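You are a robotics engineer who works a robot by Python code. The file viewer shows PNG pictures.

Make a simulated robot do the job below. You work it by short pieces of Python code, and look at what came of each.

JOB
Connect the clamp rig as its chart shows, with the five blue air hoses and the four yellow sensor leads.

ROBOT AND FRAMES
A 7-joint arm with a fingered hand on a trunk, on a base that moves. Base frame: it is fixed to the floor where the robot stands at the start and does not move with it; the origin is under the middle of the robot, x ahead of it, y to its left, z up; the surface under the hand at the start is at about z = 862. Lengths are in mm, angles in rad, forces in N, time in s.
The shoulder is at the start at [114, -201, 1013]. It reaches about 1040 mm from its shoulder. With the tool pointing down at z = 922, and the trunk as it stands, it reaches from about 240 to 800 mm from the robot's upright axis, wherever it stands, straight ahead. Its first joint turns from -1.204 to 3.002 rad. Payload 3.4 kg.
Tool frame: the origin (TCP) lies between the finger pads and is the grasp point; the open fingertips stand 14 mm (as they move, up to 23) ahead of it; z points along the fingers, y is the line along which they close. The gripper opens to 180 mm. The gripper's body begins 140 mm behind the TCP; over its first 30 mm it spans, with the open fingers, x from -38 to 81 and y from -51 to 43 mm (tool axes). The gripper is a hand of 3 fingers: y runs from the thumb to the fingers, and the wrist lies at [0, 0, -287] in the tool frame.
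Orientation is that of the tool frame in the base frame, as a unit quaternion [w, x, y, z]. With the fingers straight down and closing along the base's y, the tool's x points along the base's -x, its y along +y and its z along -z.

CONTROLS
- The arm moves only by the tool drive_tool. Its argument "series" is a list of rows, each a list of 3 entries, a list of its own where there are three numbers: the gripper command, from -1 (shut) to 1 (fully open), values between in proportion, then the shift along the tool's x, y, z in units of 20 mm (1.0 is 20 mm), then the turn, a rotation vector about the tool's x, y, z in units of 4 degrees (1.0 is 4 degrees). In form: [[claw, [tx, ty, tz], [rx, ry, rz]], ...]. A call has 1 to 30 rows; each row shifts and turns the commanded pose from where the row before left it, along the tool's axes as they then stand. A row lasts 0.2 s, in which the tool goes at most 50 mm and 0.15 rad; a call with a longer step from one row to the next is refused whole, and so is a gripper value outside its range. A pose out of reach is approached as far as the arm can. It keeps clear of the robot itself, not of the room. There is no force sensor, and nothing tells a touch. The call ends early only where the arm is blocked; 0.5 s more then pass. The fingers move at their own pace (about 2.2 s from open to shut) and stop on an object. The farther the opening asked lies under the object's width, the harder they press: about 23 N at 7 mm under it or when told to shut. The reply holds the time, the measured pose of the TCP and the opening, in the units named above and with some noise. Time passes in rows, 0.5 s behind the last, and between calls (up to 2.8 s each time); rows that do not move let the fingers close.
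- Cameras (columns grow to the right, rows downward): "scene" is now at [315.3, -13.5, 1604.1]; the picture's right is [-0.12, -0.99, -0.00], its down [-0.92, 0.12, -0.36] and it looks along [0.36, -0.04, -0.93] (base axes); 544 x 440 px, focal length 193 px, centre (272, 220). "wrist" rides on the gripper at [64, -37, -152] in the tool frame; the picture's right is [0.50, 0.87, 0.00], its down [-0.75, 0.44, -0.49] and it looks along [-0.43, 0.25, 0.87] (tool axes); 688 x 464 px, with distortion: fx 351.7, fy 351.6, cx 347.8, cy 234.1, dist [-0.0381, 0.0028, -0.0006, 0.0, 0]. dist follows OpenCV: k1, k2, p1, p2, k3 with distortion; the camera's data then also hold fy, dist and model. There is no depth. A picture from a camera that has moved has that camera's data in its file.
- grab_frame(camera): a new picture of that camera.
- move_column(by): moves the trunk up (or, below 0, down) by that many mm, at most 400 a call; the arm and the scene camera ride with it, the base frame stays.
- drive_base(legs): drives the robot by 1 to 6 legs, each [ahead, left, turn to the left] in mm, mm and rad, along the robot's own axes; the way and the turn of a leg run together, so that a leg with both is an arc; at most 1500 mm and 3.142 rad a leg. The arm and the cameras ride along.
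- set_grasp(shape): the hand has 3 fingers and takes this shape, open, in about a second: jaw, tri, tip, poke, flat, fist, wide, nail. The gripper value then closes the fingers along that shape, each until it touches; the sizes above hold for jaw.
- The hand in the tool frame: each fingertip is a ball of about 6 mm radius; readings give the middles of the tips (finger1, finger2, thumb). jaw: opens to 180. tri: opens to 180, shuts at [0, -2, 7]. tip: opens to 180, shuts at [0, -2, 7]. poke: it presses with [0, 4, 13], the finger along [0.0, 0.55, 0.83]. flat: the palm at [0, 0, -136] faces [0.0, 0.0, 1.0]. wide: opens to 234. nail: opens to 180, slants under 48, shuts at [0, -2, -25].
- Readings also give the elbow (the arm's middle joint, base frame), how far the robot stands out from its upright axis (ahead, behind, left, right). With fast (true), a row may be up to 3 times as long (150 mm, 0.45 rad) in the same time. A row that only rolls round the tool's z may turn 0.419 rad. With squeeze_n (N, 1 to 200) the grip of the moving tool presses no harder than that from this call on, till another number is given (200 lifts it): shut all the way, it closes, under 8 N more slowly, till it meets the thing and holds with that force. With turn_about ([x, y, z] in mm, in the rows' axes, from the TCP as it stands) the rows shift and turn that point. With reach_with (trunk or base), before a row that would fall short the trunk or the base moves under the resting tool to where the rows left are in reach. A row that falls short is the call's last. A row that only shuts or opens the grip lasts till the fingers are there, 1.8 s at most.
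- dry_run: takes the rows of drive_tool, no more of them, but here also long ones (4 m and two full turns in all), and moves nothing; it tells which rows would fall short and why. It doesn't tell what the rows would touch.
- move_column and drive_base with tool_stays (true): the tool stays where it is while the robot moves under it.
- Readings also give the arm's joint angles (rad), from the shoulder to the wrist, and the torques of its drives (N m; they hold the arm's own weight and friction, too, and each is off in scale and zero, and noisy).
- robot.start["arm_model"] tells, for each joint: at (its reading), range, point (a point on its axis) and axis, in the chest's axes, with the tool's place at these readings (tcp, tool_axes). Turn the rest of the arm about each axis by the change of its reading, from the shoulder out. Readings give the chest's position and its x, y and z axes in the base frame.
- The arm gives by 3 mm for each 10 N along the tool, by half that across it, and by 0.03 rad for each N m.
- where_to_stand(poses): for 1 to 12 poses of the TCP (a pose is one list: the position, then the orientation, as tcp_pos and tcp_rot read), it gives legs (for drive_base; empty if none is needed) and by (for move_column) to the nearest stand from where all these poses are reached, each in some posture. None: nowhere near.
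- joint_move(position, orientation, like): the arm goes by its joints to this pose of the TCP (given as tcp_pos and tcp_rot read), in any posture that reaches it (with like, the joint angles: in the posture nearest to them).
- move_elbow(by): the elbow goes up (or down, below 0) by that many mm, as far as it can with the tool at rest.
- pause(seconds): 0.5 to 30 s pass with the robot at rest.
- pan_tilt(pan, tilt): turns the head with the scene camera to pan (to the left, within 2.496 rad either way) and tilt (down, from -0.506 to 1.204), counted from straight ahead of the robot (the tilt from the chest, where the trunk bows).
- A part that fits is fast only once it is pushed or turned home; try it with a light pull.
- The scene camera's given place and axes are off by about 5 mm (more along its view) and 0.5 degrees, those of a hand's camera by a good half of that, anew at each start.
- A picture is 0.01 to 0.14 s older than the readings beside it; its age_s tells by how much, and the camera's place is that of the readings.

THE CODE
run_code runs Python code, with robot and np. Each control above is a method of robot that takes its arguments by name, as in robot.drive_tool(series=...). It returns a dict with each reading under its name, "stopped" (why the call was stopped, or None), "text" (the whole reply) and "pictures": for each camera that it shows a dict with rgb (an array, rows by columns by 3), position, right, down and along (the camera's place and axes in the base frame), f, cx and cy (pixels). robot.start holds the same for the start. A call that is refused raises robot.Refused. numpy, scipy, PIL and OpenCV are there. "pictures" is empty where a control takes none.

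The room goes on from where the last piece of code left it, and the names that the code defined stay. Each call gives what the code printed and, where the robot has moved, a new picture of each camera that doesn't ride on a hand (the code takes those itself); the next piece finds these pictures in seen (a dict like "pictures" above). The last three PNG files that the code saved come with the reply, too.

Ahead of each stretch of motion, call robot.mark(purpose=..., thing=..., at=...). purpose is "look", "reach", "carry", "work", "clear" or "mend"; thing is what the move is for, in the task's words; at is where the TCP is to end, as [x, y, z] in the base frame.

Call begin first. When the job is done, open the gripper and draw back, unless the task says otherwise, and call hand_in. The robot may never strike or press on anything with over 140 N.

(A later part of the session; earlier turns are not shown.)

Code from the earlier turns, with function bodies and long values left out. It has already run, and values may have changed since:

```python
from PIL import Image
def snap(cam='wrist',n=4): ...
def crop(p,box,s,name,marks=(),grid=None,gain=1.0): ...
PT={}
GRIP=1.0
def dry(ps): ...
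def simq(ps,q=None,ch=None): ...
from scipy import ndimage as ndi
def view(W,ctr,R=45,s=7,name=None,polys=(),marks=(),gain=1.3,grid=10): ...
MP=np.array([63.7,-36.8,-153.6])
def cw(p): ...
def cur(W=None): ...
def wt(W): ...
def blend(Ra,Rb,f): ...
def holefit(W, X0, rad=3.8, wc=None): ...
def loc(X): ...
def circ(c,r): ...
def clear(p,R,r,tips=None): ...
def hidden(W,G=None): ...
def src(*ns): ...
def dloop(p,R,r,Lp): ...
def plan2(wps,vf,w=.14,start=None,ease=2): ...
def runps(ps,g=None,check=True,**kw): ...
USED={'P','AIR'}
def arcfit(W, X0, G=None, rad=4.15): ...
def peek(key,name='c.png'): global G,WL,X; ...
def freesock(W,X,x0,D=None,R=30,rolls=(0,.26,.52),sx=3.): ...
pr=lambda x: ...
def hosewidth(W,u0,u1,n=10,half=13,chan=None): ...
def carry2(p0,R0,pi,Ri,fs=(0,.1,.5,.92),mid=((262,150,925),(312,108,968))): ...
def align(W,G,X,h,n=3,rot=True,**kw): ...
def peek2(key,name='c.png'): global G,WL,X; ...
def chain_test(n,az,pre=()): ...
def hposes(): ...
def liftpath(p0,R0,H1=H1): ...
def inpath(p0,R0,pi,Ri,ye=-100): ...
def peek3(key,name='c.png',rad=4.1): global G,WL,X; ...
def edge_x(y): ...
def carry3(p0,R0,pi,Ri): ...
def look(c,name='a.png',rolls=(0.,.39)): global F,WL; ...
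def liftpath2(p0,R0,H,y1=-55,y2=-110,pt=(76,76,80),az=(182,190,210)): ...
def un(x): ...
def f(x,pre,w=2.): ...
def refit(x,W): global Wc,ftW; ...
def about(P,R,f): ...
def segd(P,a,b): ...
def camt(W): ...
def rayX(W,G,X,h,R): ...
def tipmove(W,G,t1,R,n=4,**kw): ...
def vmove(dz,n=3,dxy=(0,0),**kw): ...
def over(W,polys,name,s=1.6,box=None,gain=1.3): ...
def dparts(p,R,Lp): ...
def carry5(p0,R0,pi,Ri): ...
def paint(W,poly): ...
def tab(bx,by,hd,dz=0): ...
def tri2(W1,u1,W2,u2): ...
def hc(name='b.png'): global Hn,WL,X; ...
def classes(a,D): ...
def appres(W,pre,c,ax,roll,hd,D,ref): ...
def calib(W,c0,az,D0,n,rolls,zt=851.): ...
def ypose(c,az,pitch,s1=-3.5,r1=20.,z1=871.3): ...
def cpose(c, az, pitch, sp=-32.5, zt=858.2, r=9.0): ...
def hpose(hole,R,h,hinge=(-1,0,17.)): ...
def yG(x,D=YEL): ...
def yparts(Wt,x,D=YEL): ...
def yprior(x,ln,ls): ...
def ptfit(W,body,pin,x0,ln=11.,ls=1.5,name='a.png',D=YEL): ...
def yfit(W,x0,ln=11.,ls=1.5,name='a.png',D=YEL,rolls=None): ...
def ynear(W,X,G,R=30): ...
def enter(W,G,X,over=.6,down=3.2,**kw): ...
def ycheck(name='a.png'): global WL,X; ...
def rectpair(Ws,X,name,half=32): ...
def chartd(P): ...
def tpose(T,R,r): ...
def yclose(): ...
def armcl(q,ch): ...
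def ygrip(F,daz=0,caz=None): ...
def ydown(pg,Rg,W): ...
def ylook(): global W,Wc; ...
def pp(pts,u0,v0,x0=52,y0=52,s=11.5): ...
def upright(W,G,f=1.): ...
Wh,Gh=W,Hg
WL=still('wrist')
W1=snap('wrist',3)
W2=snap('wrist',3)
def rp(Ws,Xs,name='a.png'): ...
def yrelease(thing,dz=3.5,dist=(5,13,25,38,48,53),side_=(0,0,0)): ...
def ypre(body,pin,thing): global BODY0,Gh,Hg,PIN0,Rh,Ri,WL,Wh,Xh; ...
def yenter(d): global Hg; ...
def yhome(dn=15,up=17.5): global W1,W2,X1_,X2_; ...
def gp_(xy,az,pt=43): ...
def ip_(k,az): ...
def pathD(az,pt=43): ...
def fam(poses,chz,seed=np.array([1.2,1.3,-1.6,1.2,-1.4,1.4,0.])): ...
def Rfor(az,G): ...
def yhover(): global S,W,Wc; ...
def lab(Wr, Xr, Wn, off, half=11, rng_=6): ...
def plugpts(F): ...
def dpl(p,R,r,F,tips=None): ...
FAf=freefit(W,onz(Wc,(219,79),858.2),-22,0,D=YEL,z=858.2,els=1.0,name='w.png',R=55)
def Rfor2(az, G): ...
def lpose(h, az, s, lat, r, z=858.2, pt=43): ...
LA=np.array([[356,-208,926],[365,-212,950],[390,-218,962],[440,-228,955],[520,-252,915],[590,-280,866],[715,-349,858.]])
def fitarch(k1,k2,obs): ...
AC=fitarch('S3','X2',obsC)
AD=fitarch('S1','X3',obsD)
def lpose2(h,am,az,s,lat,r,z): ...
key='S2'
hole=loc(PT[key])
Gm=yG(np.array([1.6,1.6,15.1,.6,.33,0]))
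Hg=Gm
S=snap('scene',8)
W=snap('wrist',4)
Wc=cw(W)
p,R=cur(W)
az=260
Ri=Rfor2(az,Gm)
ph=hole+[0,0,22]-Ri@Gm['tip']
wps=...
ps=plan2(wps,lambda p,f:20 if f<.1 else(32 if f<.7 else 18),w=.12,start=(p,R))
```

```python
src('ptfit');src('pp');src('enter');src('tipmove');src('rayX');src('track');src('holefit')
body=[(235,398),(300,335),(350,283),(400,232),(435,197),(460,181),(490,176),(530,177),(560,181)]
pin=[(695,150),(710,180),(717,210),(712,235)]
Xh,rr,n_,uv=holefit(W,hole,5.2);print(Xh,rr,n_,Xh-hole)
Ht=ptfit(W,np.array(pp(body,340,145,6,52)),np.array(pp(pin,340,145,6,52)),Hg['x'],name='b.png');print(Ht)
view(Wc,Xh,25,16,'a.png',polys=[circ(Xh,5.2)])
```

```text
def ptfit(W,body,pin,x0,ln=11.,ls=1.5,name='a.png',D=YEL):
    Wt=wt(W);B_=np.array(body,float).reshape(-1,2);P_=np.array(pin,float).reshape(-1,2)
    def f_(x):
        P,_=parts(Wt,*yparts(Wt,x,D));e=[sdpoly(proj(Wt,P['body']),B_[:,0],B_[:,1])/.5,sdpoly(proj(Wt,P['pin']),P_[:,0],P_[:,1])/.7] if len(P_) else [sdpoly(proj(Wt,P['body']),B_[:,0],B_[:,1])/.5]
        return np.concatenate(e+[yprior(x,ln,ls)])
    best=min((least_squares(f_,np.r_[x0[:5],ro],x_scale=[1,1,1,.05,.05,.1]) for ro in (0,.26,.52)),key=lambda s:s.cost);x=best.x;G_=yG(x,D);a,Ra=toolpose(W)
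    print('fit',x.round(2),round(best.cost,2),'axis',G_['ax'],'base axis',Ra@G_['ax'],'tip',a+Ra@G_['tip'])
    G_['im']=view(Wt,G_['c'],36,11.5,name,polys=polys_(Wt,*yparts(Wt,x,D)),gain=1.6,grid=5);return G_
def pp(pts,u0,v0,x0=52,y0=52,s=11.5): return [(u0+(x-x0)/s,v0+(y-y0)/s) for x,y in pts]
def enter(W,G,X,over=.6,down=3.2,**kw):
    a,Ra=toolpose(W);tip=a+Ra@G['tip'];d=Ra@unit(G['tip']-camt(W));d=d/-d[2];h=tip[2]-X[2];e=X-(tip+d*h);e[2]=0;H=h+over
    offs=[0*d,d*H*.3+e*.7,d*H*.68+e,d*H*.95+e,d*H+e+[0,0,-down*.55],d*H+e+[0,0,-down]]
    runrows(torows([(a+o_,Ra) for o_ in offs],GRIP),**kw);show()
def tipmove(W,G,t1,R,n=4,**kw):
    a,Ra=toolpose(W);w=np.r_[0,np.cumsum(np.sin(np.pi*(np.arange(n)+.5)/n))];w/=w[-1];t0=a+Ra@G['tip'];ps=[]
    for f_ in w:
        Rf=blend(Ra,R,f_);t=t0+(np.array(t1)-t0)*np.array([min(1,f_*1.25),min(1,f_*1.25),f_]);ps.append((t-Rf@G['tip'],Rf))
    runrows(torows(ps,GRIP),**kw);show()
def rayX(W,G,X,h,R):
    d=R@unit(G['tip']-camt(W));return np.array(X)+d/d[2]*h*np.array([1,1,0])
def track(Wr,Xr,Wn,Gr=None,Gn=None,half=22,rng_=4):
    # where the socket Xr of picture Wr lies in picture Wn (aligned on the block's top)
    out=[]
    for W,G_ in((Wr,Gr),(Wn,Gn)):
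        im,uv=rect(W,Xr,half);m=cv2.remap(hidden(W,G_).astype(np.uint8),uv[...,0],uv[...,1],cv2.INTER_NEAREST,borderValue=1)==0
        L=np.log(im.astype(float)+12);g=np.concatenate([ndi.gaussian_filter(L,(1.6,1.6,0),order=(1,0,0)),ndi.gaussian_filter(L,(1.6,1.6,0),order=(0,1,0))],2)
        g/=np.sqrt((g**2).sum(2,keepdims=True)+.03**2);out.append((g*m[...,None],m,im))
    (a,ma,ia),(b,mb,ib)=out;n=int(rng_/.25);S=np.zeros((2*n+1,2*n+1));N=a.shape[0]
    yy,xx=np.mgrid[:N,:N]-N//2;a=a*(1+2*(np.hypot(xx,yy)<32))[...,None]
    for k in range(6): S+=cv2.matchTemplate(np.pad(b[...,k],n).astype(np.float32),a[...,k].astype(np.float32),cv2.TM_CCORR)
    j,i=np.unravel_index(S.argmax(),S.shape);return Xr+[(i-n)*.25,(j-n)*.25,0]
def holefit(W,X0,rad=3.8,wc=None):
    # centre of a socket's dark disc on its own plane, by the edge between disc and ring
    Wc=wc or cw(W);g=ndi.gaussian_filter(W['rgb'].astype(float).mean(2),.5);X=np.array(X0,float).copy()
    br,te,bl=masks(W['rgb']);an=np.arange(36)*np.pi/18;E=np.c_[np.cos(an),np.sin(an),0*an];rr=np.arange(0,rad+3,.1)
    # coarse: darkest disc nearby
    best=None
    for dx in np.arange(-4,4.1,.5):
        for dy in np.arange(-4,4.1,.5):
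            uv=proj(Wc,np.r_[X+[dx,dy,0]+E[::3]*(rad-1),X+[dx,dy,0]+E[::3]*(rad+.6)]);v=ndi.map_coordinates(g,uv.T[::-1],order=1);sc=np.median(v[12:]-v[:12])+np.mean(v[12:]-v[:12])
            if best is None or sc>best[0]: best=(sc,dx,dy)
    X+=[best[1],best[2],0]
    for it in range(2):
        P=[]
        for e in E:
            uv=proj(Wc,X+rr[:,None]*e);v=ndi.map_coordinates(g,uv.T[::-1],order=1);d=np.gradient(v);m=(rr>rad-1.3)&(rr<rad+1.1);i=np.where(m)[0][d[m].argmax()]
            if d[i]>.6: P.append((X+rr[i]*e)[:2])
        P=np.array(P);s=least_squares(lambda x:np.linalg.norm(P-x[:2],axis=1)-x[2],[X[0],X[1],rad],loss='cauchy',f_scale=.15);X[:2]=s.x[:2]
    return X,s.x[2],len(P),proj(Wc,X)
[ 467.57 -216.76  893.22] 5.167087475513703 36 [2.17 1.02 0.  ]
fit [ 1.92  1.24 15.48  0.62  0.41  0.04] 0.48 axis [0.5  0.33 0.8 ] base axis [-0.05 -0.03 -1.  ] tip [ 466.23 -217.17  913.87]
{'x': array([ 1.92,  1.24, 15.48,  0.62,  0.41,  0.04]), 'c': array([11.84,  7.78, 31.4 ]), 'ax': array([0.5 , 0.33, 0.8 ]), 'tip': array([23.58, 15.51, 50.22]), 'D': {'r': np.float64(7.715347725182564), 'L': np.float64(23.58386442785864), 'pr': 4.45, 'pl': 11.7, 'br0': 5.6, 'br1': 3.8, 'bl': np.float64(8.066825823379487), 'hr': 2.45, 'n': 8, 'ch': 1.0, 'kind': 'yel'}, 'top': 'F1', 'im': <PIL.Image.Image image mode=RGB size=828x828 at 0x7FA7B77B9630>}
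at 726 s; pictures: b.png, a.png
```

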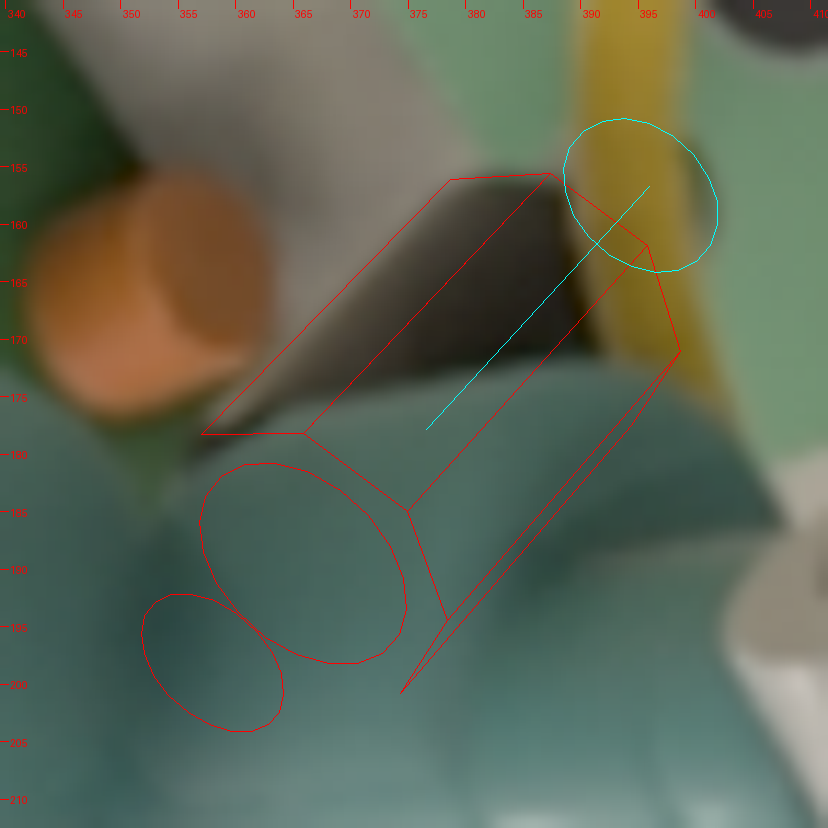

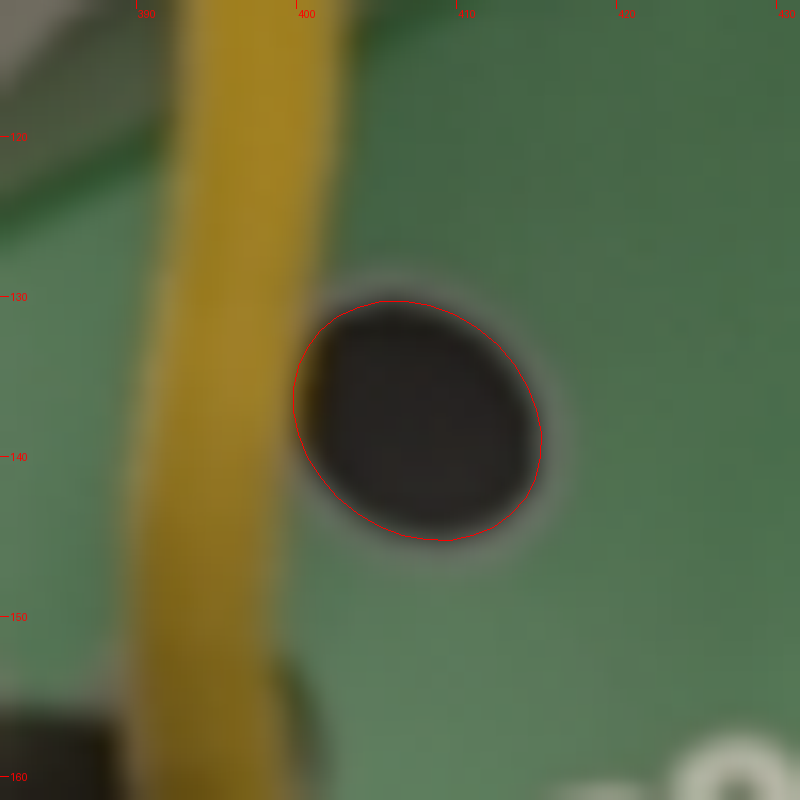

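```python
ypre(body,pin,'yellow sensor lead X1-S2, plug into S2')
```

```text
[ 467.57 -216.76  893.22] 5.167087475513703 36 [2.17 1.02 0.  ]
fit [ 1.92  1.24 15.48  0.62  0.41  0.04] 0.48 axis [0.5  0.33 0.8 ] base axis [-0.05 -0.03 -1.  ] tip [ 466.23 -217.17  913.87]
[ 0.14  0.58 -0.8 ]
t 727.5 tcp [466.1, -231.9, 958.5] open 4.7 tips [[2.2, 1.7, 5.3], [-4.8, 2.9, 5.5], [0.4, -6.0, 5.9]] 
  q [1.117, 1.77, -1.632, 1.747, -0.829, 0.955, -0.656] tq [5.66, 10.01, 8.85, -0.39, 0.91, 0.16, -0.18] elbow [94.1, -440.7, 1334.9] stop None
track [1.25 4.   0.  ] F [0. 0. 0.]
tip-hole [  0.41 -11.67   9.33] axis [-0.   -0.01 -1.  ]
at 728 s; pictures: scene, b.png, a.png
```

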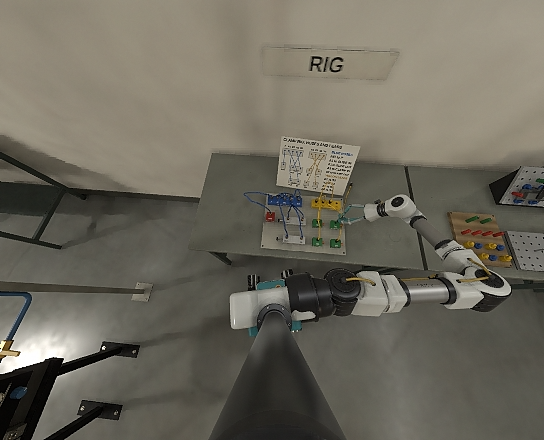

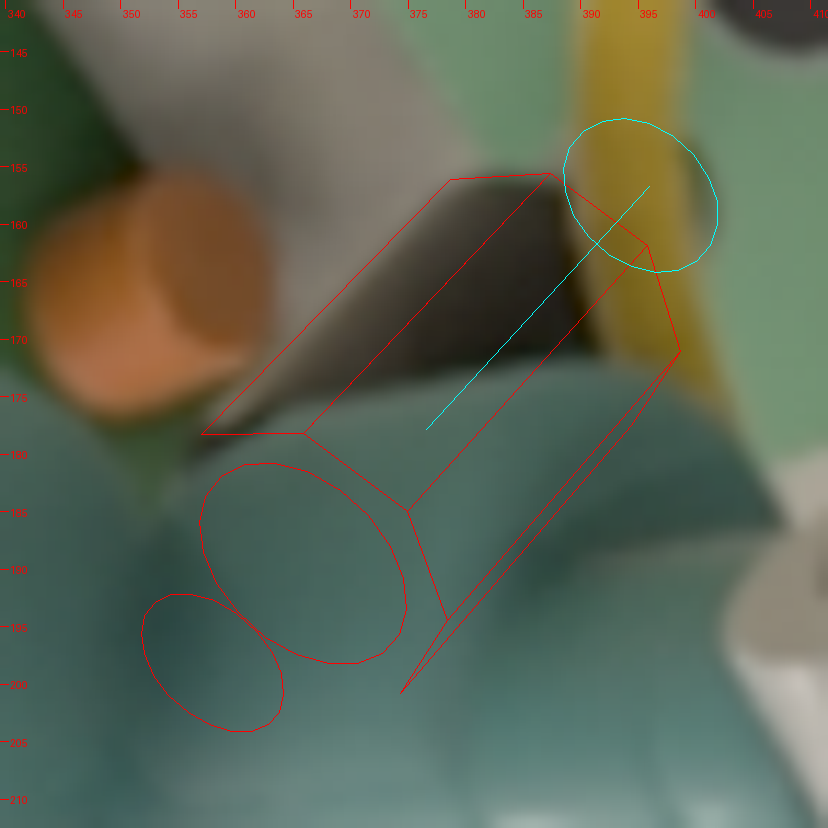

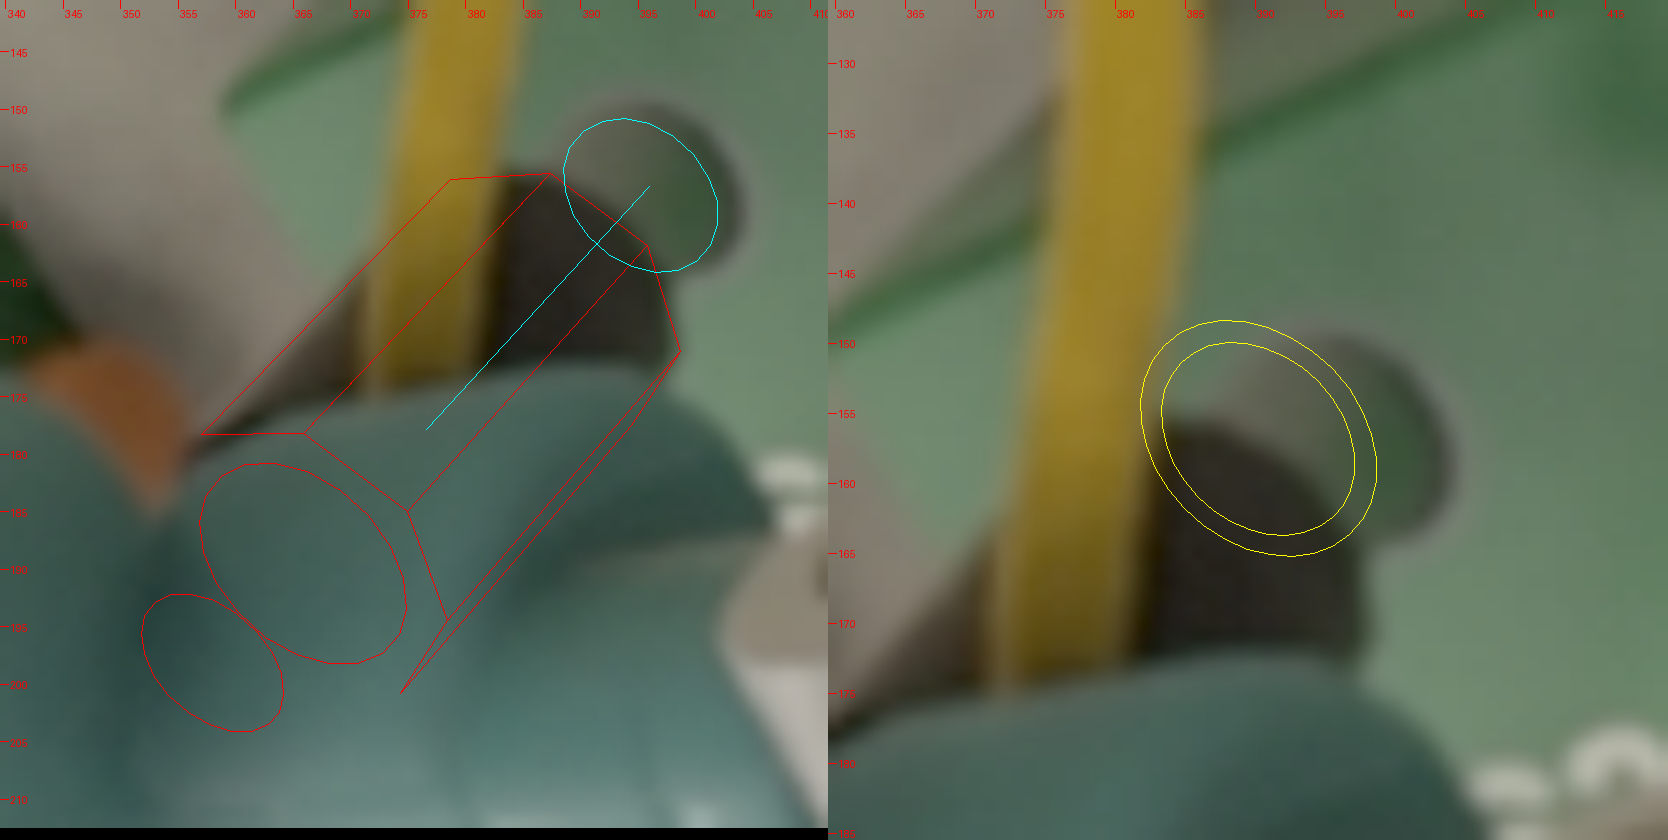

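```python
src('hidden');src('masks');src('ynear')
_hidden0=hidden
def hidden(W,G_=None):
    m=_hidden0(W,G_)
    if MASKY:
        a=W['rgb'].astype(float);y=(a[...,0]>a[...,2]*1.7)&(a[...,1]>a[...,2]*1.5)&(a[...,0]>a[...,1]*1.05)&(a[...,0]>50)
        m=m|ndi.binary_dilation(y,iterations=4)
    return m
MASKY=True
ycheck()
view(wt(WL),(388,163),18,23,'b.png',gain=1.8,grid=5)
```

```text
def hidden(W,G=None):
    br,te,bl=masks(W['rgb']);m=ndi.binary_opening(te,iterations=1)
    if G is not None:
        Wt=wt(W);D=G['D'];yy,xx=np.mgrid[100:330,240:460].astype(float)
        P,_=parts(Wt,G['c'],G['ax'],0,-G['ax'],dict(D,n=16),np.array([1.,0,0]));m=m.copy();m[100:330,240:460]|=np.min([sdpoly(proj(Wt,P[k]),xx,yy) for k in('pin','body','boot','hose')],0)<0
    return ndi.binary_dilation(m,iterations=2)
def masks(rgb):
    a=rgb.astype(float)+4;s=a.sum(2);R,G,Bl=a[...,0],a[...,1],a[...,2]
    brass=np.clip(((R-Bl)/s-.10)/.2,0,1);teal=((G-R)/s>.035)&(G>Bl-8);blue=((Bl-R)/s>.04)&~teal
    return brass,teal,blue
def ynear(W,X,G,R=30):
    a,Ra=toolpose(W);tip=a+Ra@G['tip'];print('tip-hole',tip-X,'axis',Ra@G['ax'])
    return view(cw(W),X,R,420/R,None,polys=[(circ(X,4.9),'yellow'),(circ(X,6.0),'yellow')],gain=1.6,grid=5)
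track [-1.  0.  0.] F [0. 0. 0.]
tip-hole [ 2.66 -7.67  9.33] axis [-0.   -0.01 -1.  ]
at 728 s; pictures: a.png, b.png
```

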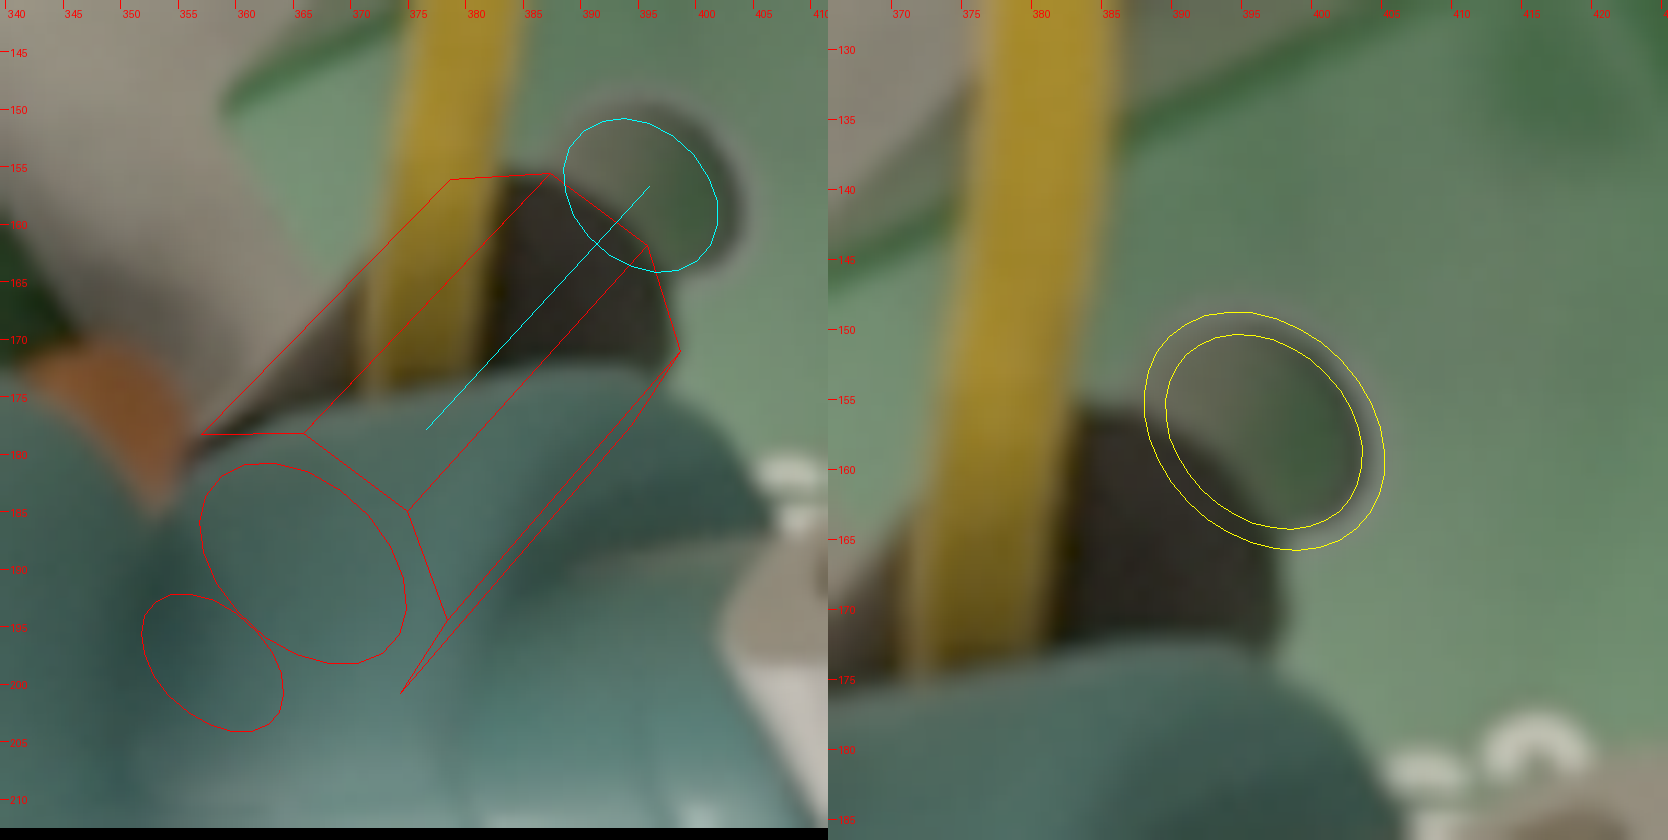

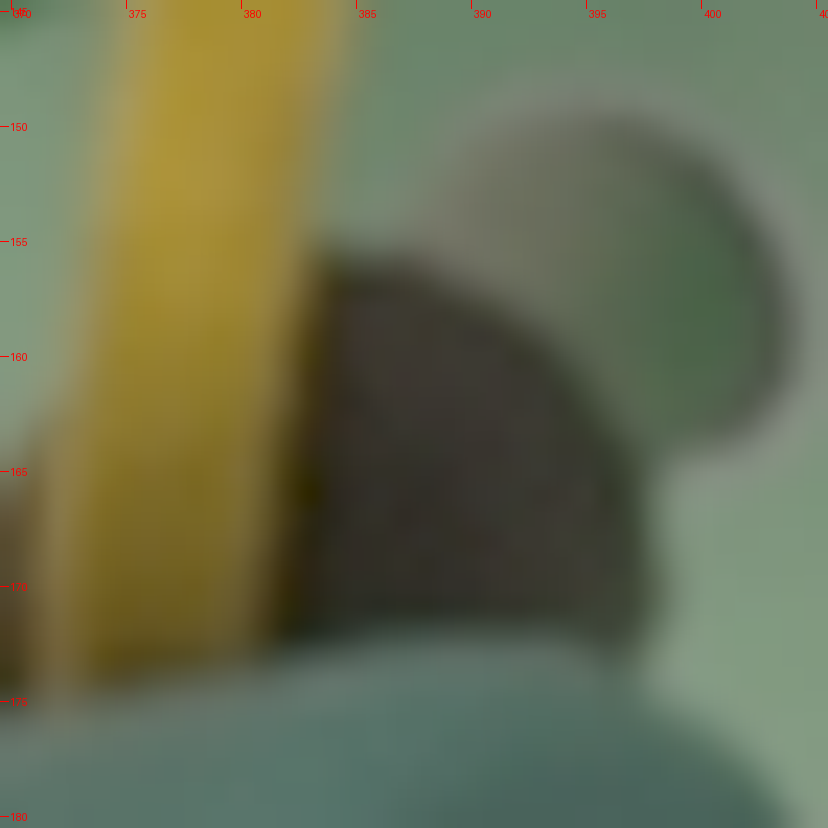

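```python
yenter(np.array([-.3,-.1]))
```

```text
fit [ 1.89  1.1  15.52  0.62  0.41  0.04] 0.52 axis [0.5  0.33 0.8 ] base axis [ 0.   -0.01 -1.  ] tip [ 469.37 -224.31  902.58]
t 729.5 tcp [462.4, -223.8, 947.6] open 4.8 tips [[2.2, 1.7, 5.3], [-4.8, 2.9, 5.5], [0.4, -6.0, 5.9]] 
  q [1.101, 1.763, -1.653, 1.766, -0.827, 0.909, -0.663] tq [4.58, 10.56, 7.83, -0.57, 0.45, 0.12, -0.18] elbow [100.6, -438.7, 1333.8] stop None
track [-0.75 -0.25  0.  ] F [0.35 0.6  2.11]
tip-hole [-1.01  1.09 -4.2 ] axis [ 0.   -0.01 -1.  ]
at 730 s; pictures: scene, b.png, a.png
```

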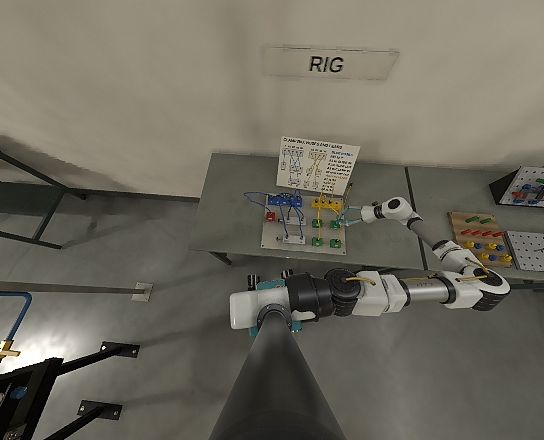

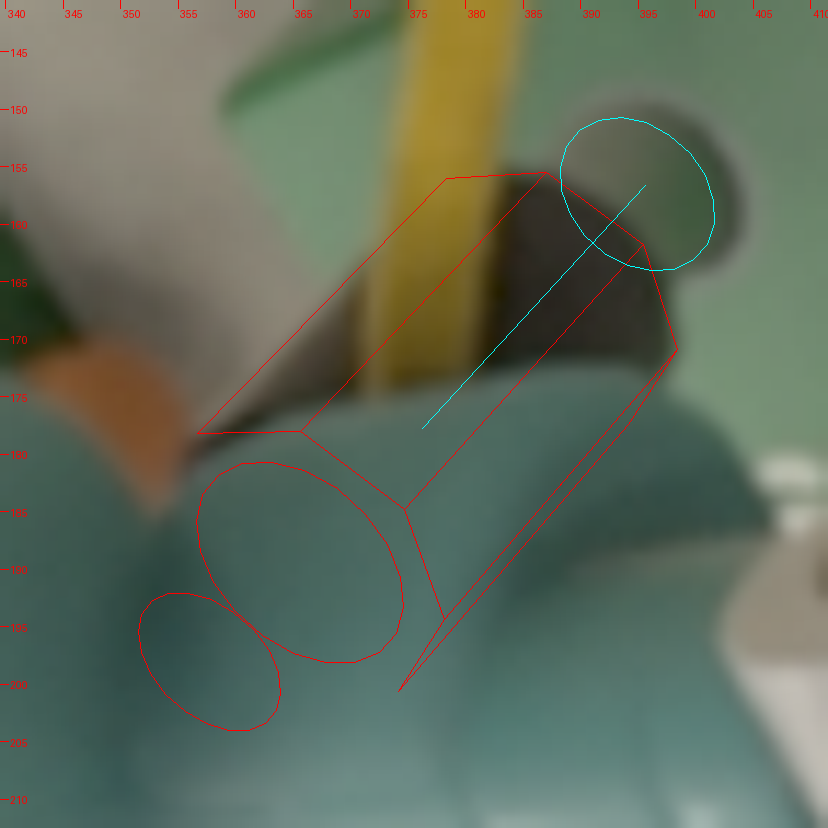

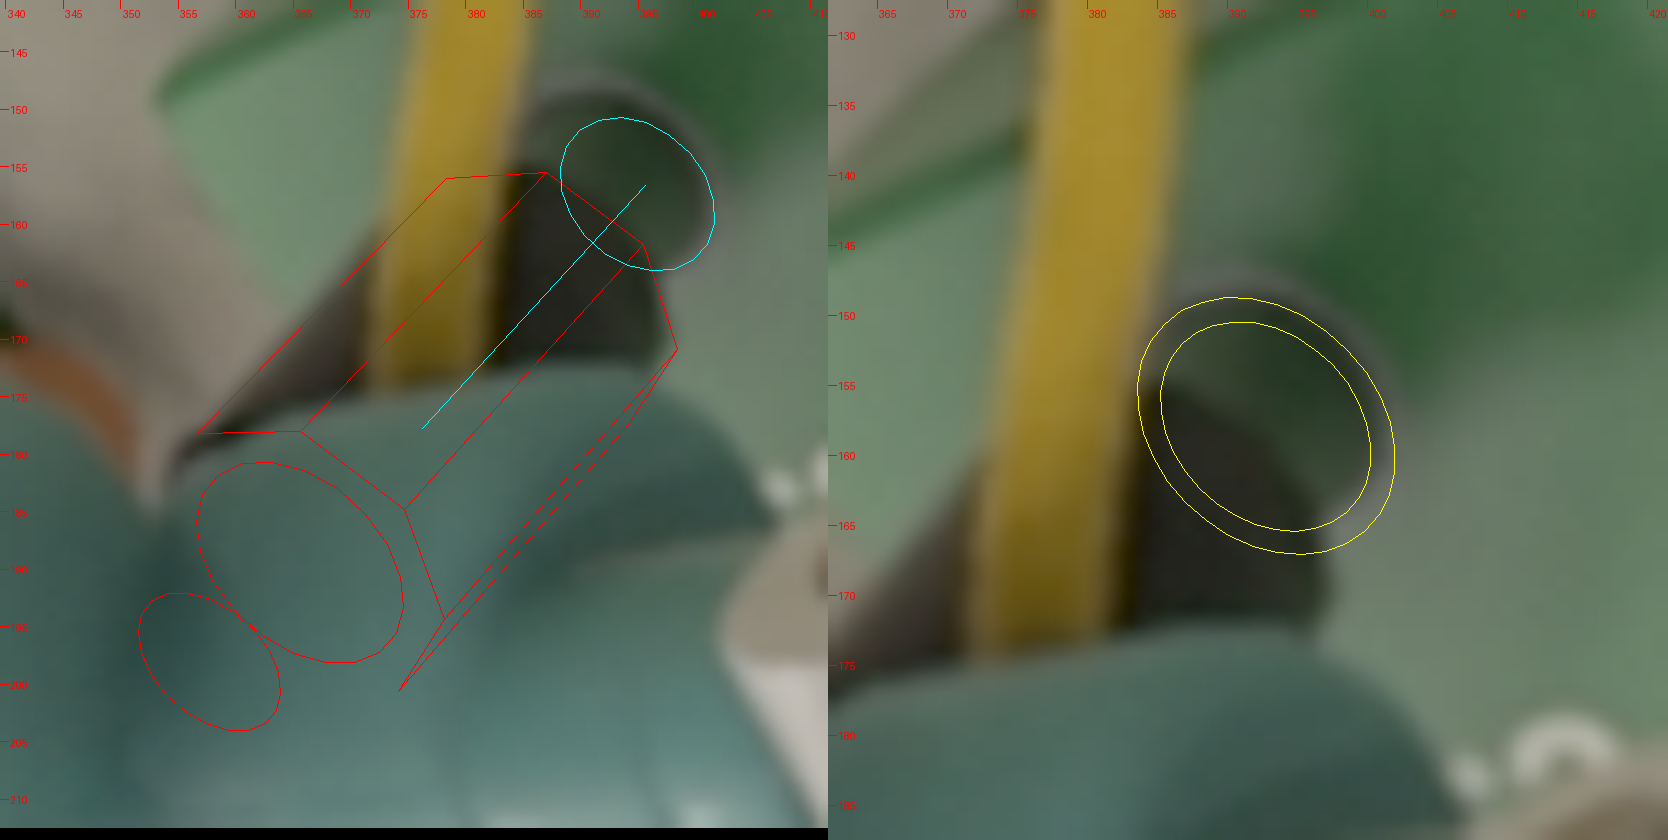

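```python
vmove(-7,3,squeeze_n=20);ycheck()
```

```text
t 730.7 tcp [461.8, -222.6, 942.3] open 5.6 tips [[0.8, 0.5, 4.5], [-5.1, 2.0, 5.9], [0.5, -6.1, 4.7]] 
  q [1.096, 1.756, -1.663, 1.759, -0.819, 0.899, -0.679] tq [3.28, 10.01, 6.31, -1.12, -0.28, 0.16, -0.2] elbow [100.6, -438.0, 1331.5] stop None
track [-1.75 -2.25  0.  ] F [0.62 0.7  6.02]
tip-hole [-1.01  3.03 -9.14] axis [ 0.   -0.01 -1.  ]
at 731 s; pictures: scene, a.png
```

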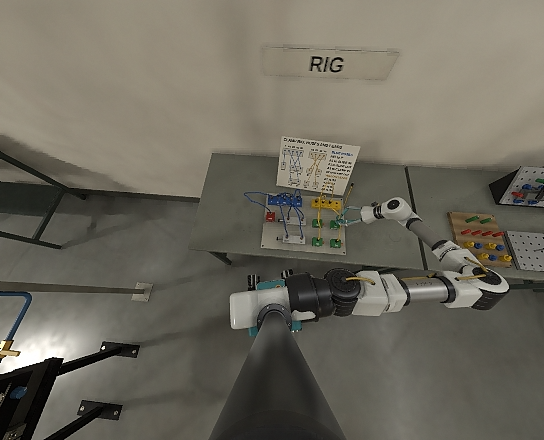

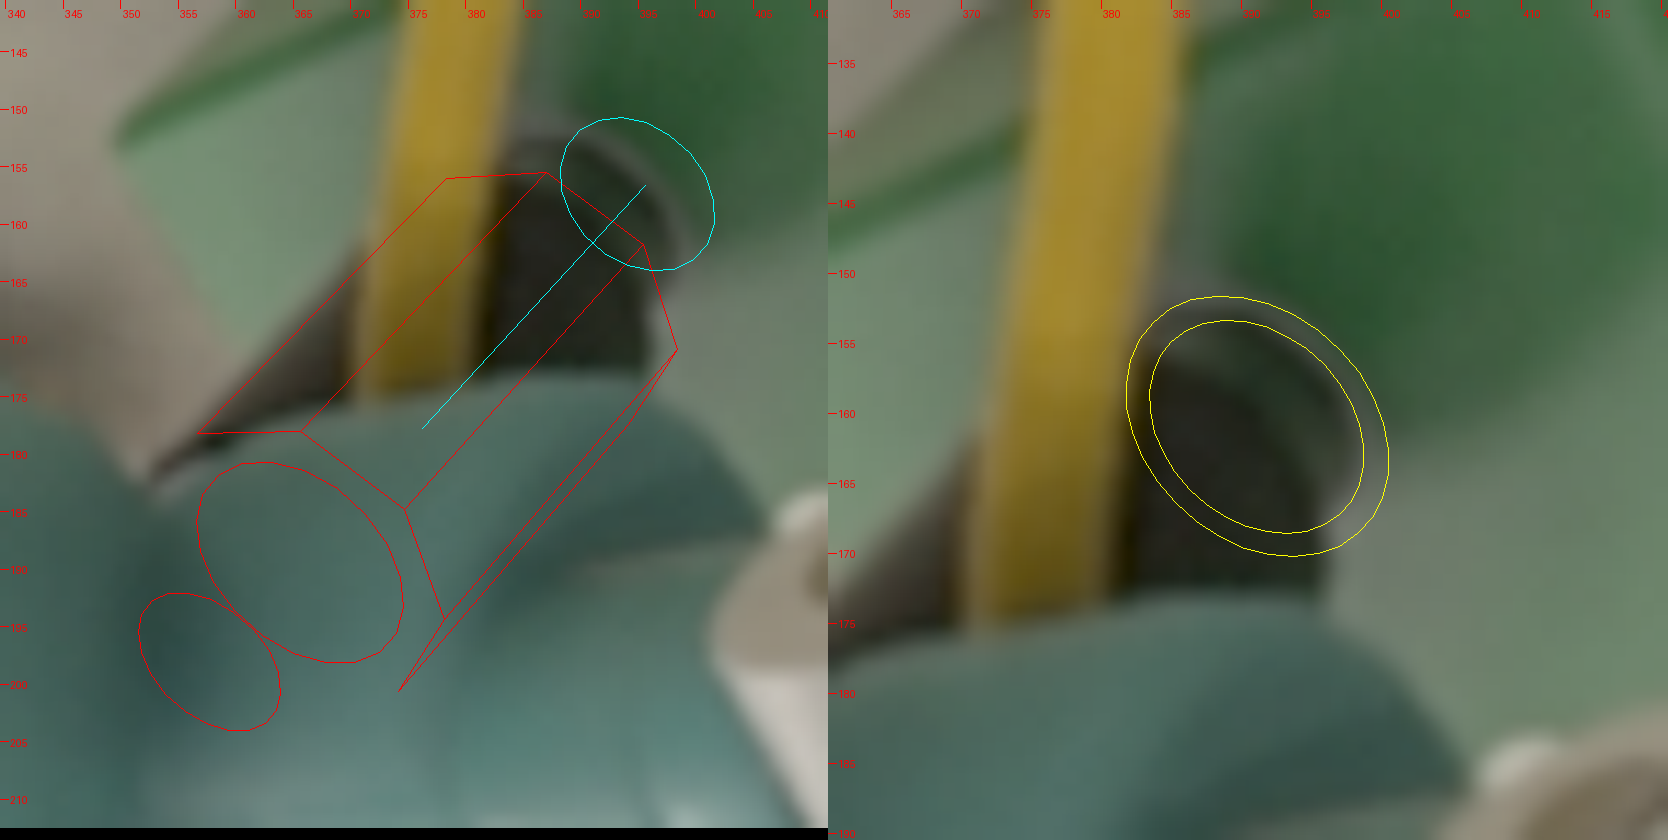

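```python
yhome(15,17.5)
rectpair([Wh,W1,W2],Xh,'b.png')
```

```text
t 732.4 tcp [463.2, -223.8, 931.7] open 7.2 tips [[-0.9, 0.2, 4.2], [-5.3, -0.1, 5.1], [0.5, -7.0, 5.0]] 
  q [1.087, 1.742, -1.684, 1.74, -0.787, 0.878, -0.721] tq [-1.04, 7.56, 1.45, -1.93, -2.12, -0.14, -0.17] elbow [105.3, -436.9, 1329.5] stop None
push [-0.09 -1.14 19.14] [  0.67   2.31 -17.62]
t 734.1 tcp [462.7, -224.2, 938.5] open 3.8 tips [[-2.3, 2.2, 4.5], [-7.2, 1.1, 5.7], [-0.1, -5.6, 5.9]] 
  q [1.086, 1.752, -1.656, 1.761, -0.82, 0.892, -0.679] tq [8.98, 11.36, 12.22, 1.47, 2.2, 0.5, -0.11] elbow [101.5, -437.1, 1331.0] stop None
pull [ 0.93 -0.13 -9.11] [ -0.41   2.35 -13.49]
at 734 s; pictures: scene, a.png, b.png
```

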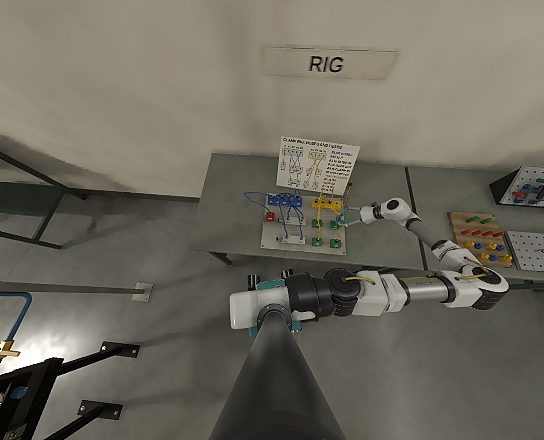

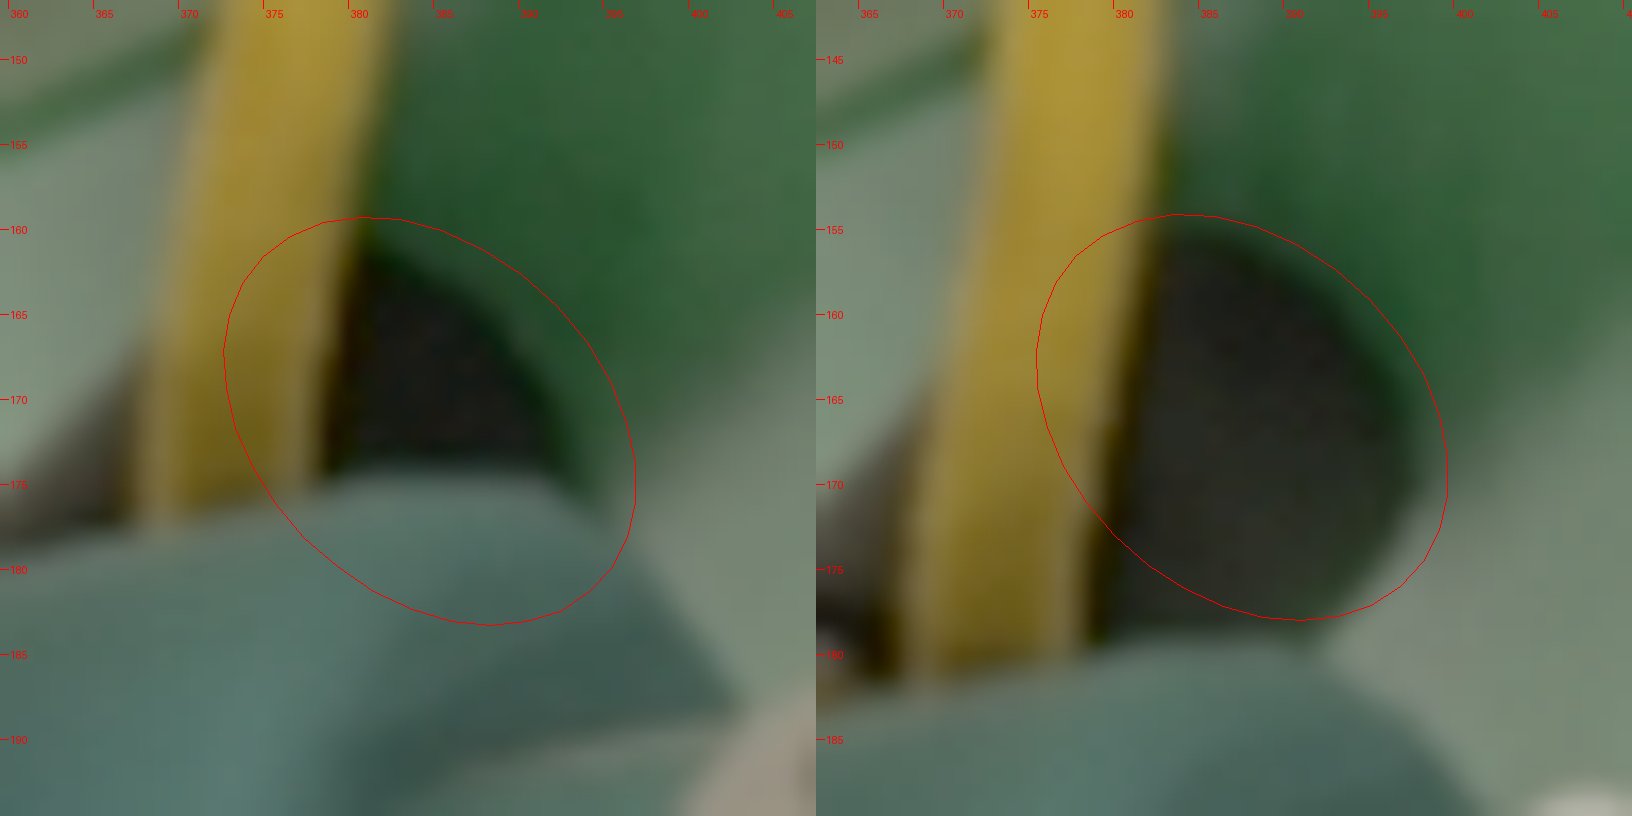

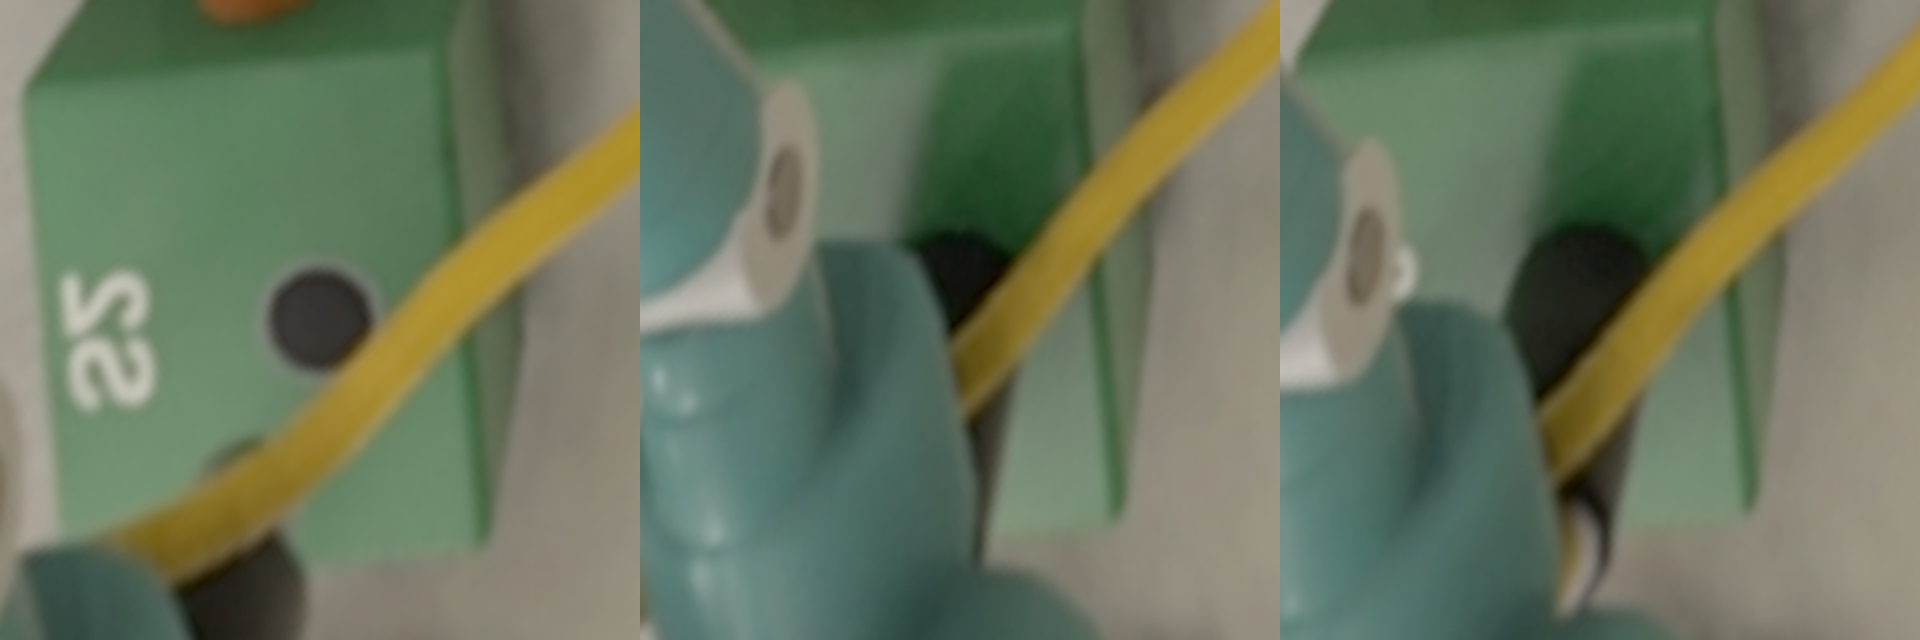

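```python
USED.add('S2');MASKY=False
W=snap('wrist',4);S=snap('scene',8)
over(cw(W),[],'a.png',s=2,gain=1.4)
crop(S,(295,155,405,270),9,None,gain=1.4,grid=5).save('s.png')
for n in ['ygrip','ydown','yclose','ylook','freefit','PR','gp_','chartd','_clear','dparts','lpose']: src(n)
print(FAf)
```

```text
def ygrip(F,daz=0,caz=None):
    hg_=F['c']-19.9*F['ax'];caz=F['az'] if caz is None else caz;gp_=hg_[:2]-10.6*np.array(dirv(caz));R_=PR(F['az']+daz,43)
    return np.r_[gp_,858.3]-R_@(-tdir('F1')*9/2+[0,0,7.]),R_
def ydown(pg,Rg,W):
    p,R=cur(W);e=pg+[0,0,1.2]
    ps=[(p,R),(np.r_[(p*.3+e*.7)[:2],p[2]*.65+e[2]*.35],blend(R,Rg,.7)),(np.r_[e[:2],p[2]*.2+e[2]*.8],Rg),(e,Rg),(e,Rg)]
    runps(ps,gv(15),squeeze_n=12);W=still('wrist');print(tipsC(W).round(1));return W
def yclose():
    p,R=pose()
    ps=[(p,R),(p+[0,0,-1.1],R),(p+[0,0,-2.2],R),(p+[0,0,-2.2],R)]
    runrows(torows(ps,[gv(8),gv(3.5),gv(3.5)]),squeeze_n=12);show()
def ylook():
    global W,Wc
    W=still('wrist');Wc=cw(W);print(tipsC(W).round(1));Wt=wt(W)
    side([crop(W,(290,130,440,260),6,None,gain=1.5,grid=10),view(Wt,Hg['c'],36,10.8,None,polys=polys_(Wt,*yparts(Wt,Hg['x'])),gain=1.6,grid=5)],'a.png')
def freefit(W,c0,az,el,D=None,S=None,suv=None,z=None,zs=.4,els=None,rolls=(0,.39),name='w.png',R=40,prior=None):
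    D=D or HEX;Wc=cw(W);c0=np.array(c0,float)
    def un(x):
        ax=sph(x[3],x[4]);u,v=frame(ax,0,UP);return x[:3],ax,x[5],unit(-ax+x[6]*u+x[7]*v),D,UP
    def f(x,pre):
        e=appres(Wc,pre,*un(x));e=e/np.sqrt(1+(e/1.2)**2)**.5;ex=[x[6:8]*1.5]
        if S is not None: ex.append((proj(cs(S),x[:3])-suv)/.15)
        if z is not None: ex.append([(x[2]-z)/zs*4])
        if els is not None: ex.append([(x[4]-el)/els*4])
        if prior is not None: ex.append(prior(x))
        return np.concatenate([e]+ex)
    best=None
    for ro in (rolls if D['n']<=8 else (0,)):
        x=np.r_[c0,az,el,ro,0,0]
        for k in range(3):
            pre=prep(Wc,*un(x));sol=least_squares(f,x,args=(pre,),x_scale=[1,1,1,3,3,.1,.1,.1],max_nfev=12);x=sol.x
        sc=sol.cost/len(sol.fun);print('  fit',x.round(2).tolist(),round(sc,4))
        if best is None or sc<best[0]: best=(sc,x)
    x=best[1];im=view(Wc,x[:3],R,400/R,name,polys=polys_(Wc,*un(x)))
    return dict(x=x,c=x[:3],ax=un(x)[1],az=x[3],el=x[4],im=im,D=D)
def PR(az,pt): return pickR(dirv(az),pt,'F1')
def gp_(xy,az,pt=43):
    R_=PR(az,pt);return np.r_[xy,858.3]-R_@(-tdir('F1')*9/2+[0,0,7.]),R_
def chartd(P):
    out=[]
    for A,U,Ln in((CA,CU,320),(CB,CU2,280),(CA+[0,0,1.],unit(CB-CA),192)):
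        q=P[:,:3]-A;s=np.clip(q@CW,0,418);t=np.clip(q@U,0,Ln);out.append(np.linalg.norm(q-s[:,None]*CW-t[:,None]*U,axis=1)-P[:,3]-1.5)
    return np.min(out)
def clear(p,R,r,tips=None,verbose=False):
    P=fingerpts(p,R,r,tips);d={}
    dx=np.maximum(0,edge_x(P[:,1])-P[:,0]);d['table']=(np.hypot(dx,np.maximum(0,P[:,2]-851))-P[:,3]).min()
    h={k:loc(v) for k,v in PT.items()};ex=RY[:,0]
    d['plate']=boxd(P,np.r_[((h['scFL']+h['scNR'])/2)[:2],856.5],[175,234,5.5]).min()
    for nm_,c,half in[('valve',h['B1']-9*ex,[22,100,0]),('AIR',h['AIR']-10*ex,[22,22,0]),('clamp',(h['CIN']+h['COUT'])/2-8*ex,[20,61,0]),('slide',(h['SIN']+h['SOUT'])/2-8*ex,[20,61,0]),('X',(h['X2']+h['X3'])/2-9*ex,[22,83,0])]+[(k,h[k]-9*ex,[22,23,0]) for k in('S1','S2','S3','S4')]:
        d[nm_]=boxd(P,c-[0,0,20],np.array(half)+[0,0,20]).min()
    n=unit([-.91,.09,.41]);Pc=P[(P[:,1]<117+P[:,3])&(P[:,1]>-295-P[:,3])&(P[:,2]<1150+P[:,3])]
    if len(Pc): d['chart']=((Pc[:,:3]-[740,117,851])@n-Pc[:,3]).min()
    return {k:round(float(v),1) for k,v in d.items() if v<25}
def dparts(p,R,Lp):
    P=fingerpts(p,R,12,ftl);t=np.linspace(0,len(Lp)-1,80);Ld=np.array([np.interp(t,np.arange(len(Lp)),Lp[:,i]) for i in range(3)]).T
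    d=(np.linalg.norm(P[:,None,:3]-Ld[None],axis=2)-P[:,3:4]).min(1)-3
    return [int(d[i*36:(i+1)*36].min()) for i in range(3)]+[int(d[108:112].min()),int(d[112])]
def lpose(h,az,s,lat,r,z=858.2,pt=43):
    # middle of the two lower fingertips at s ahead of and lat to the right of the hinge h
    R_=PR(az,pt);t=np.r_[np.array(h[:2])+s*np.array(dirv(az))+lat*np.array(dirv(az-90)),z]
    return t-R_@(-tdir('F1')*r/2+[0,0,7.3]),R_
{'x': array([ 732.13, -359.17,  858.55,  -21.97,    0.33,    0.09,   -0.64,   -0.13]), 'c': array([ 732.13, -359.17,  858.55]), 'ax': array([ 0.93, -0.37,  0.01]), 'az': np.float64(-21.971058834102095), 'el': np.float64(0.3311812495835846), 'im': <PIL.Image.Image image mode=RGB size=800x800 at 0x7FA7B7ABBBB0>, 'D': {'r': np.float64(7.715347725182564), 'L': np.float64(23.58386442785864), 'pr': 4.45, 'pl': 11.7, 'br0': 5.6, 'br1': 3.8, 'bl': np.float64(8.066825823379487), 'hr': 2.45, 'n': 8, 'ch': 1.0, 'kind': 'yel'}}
at 734 s; pictures: a.png, s.png
```

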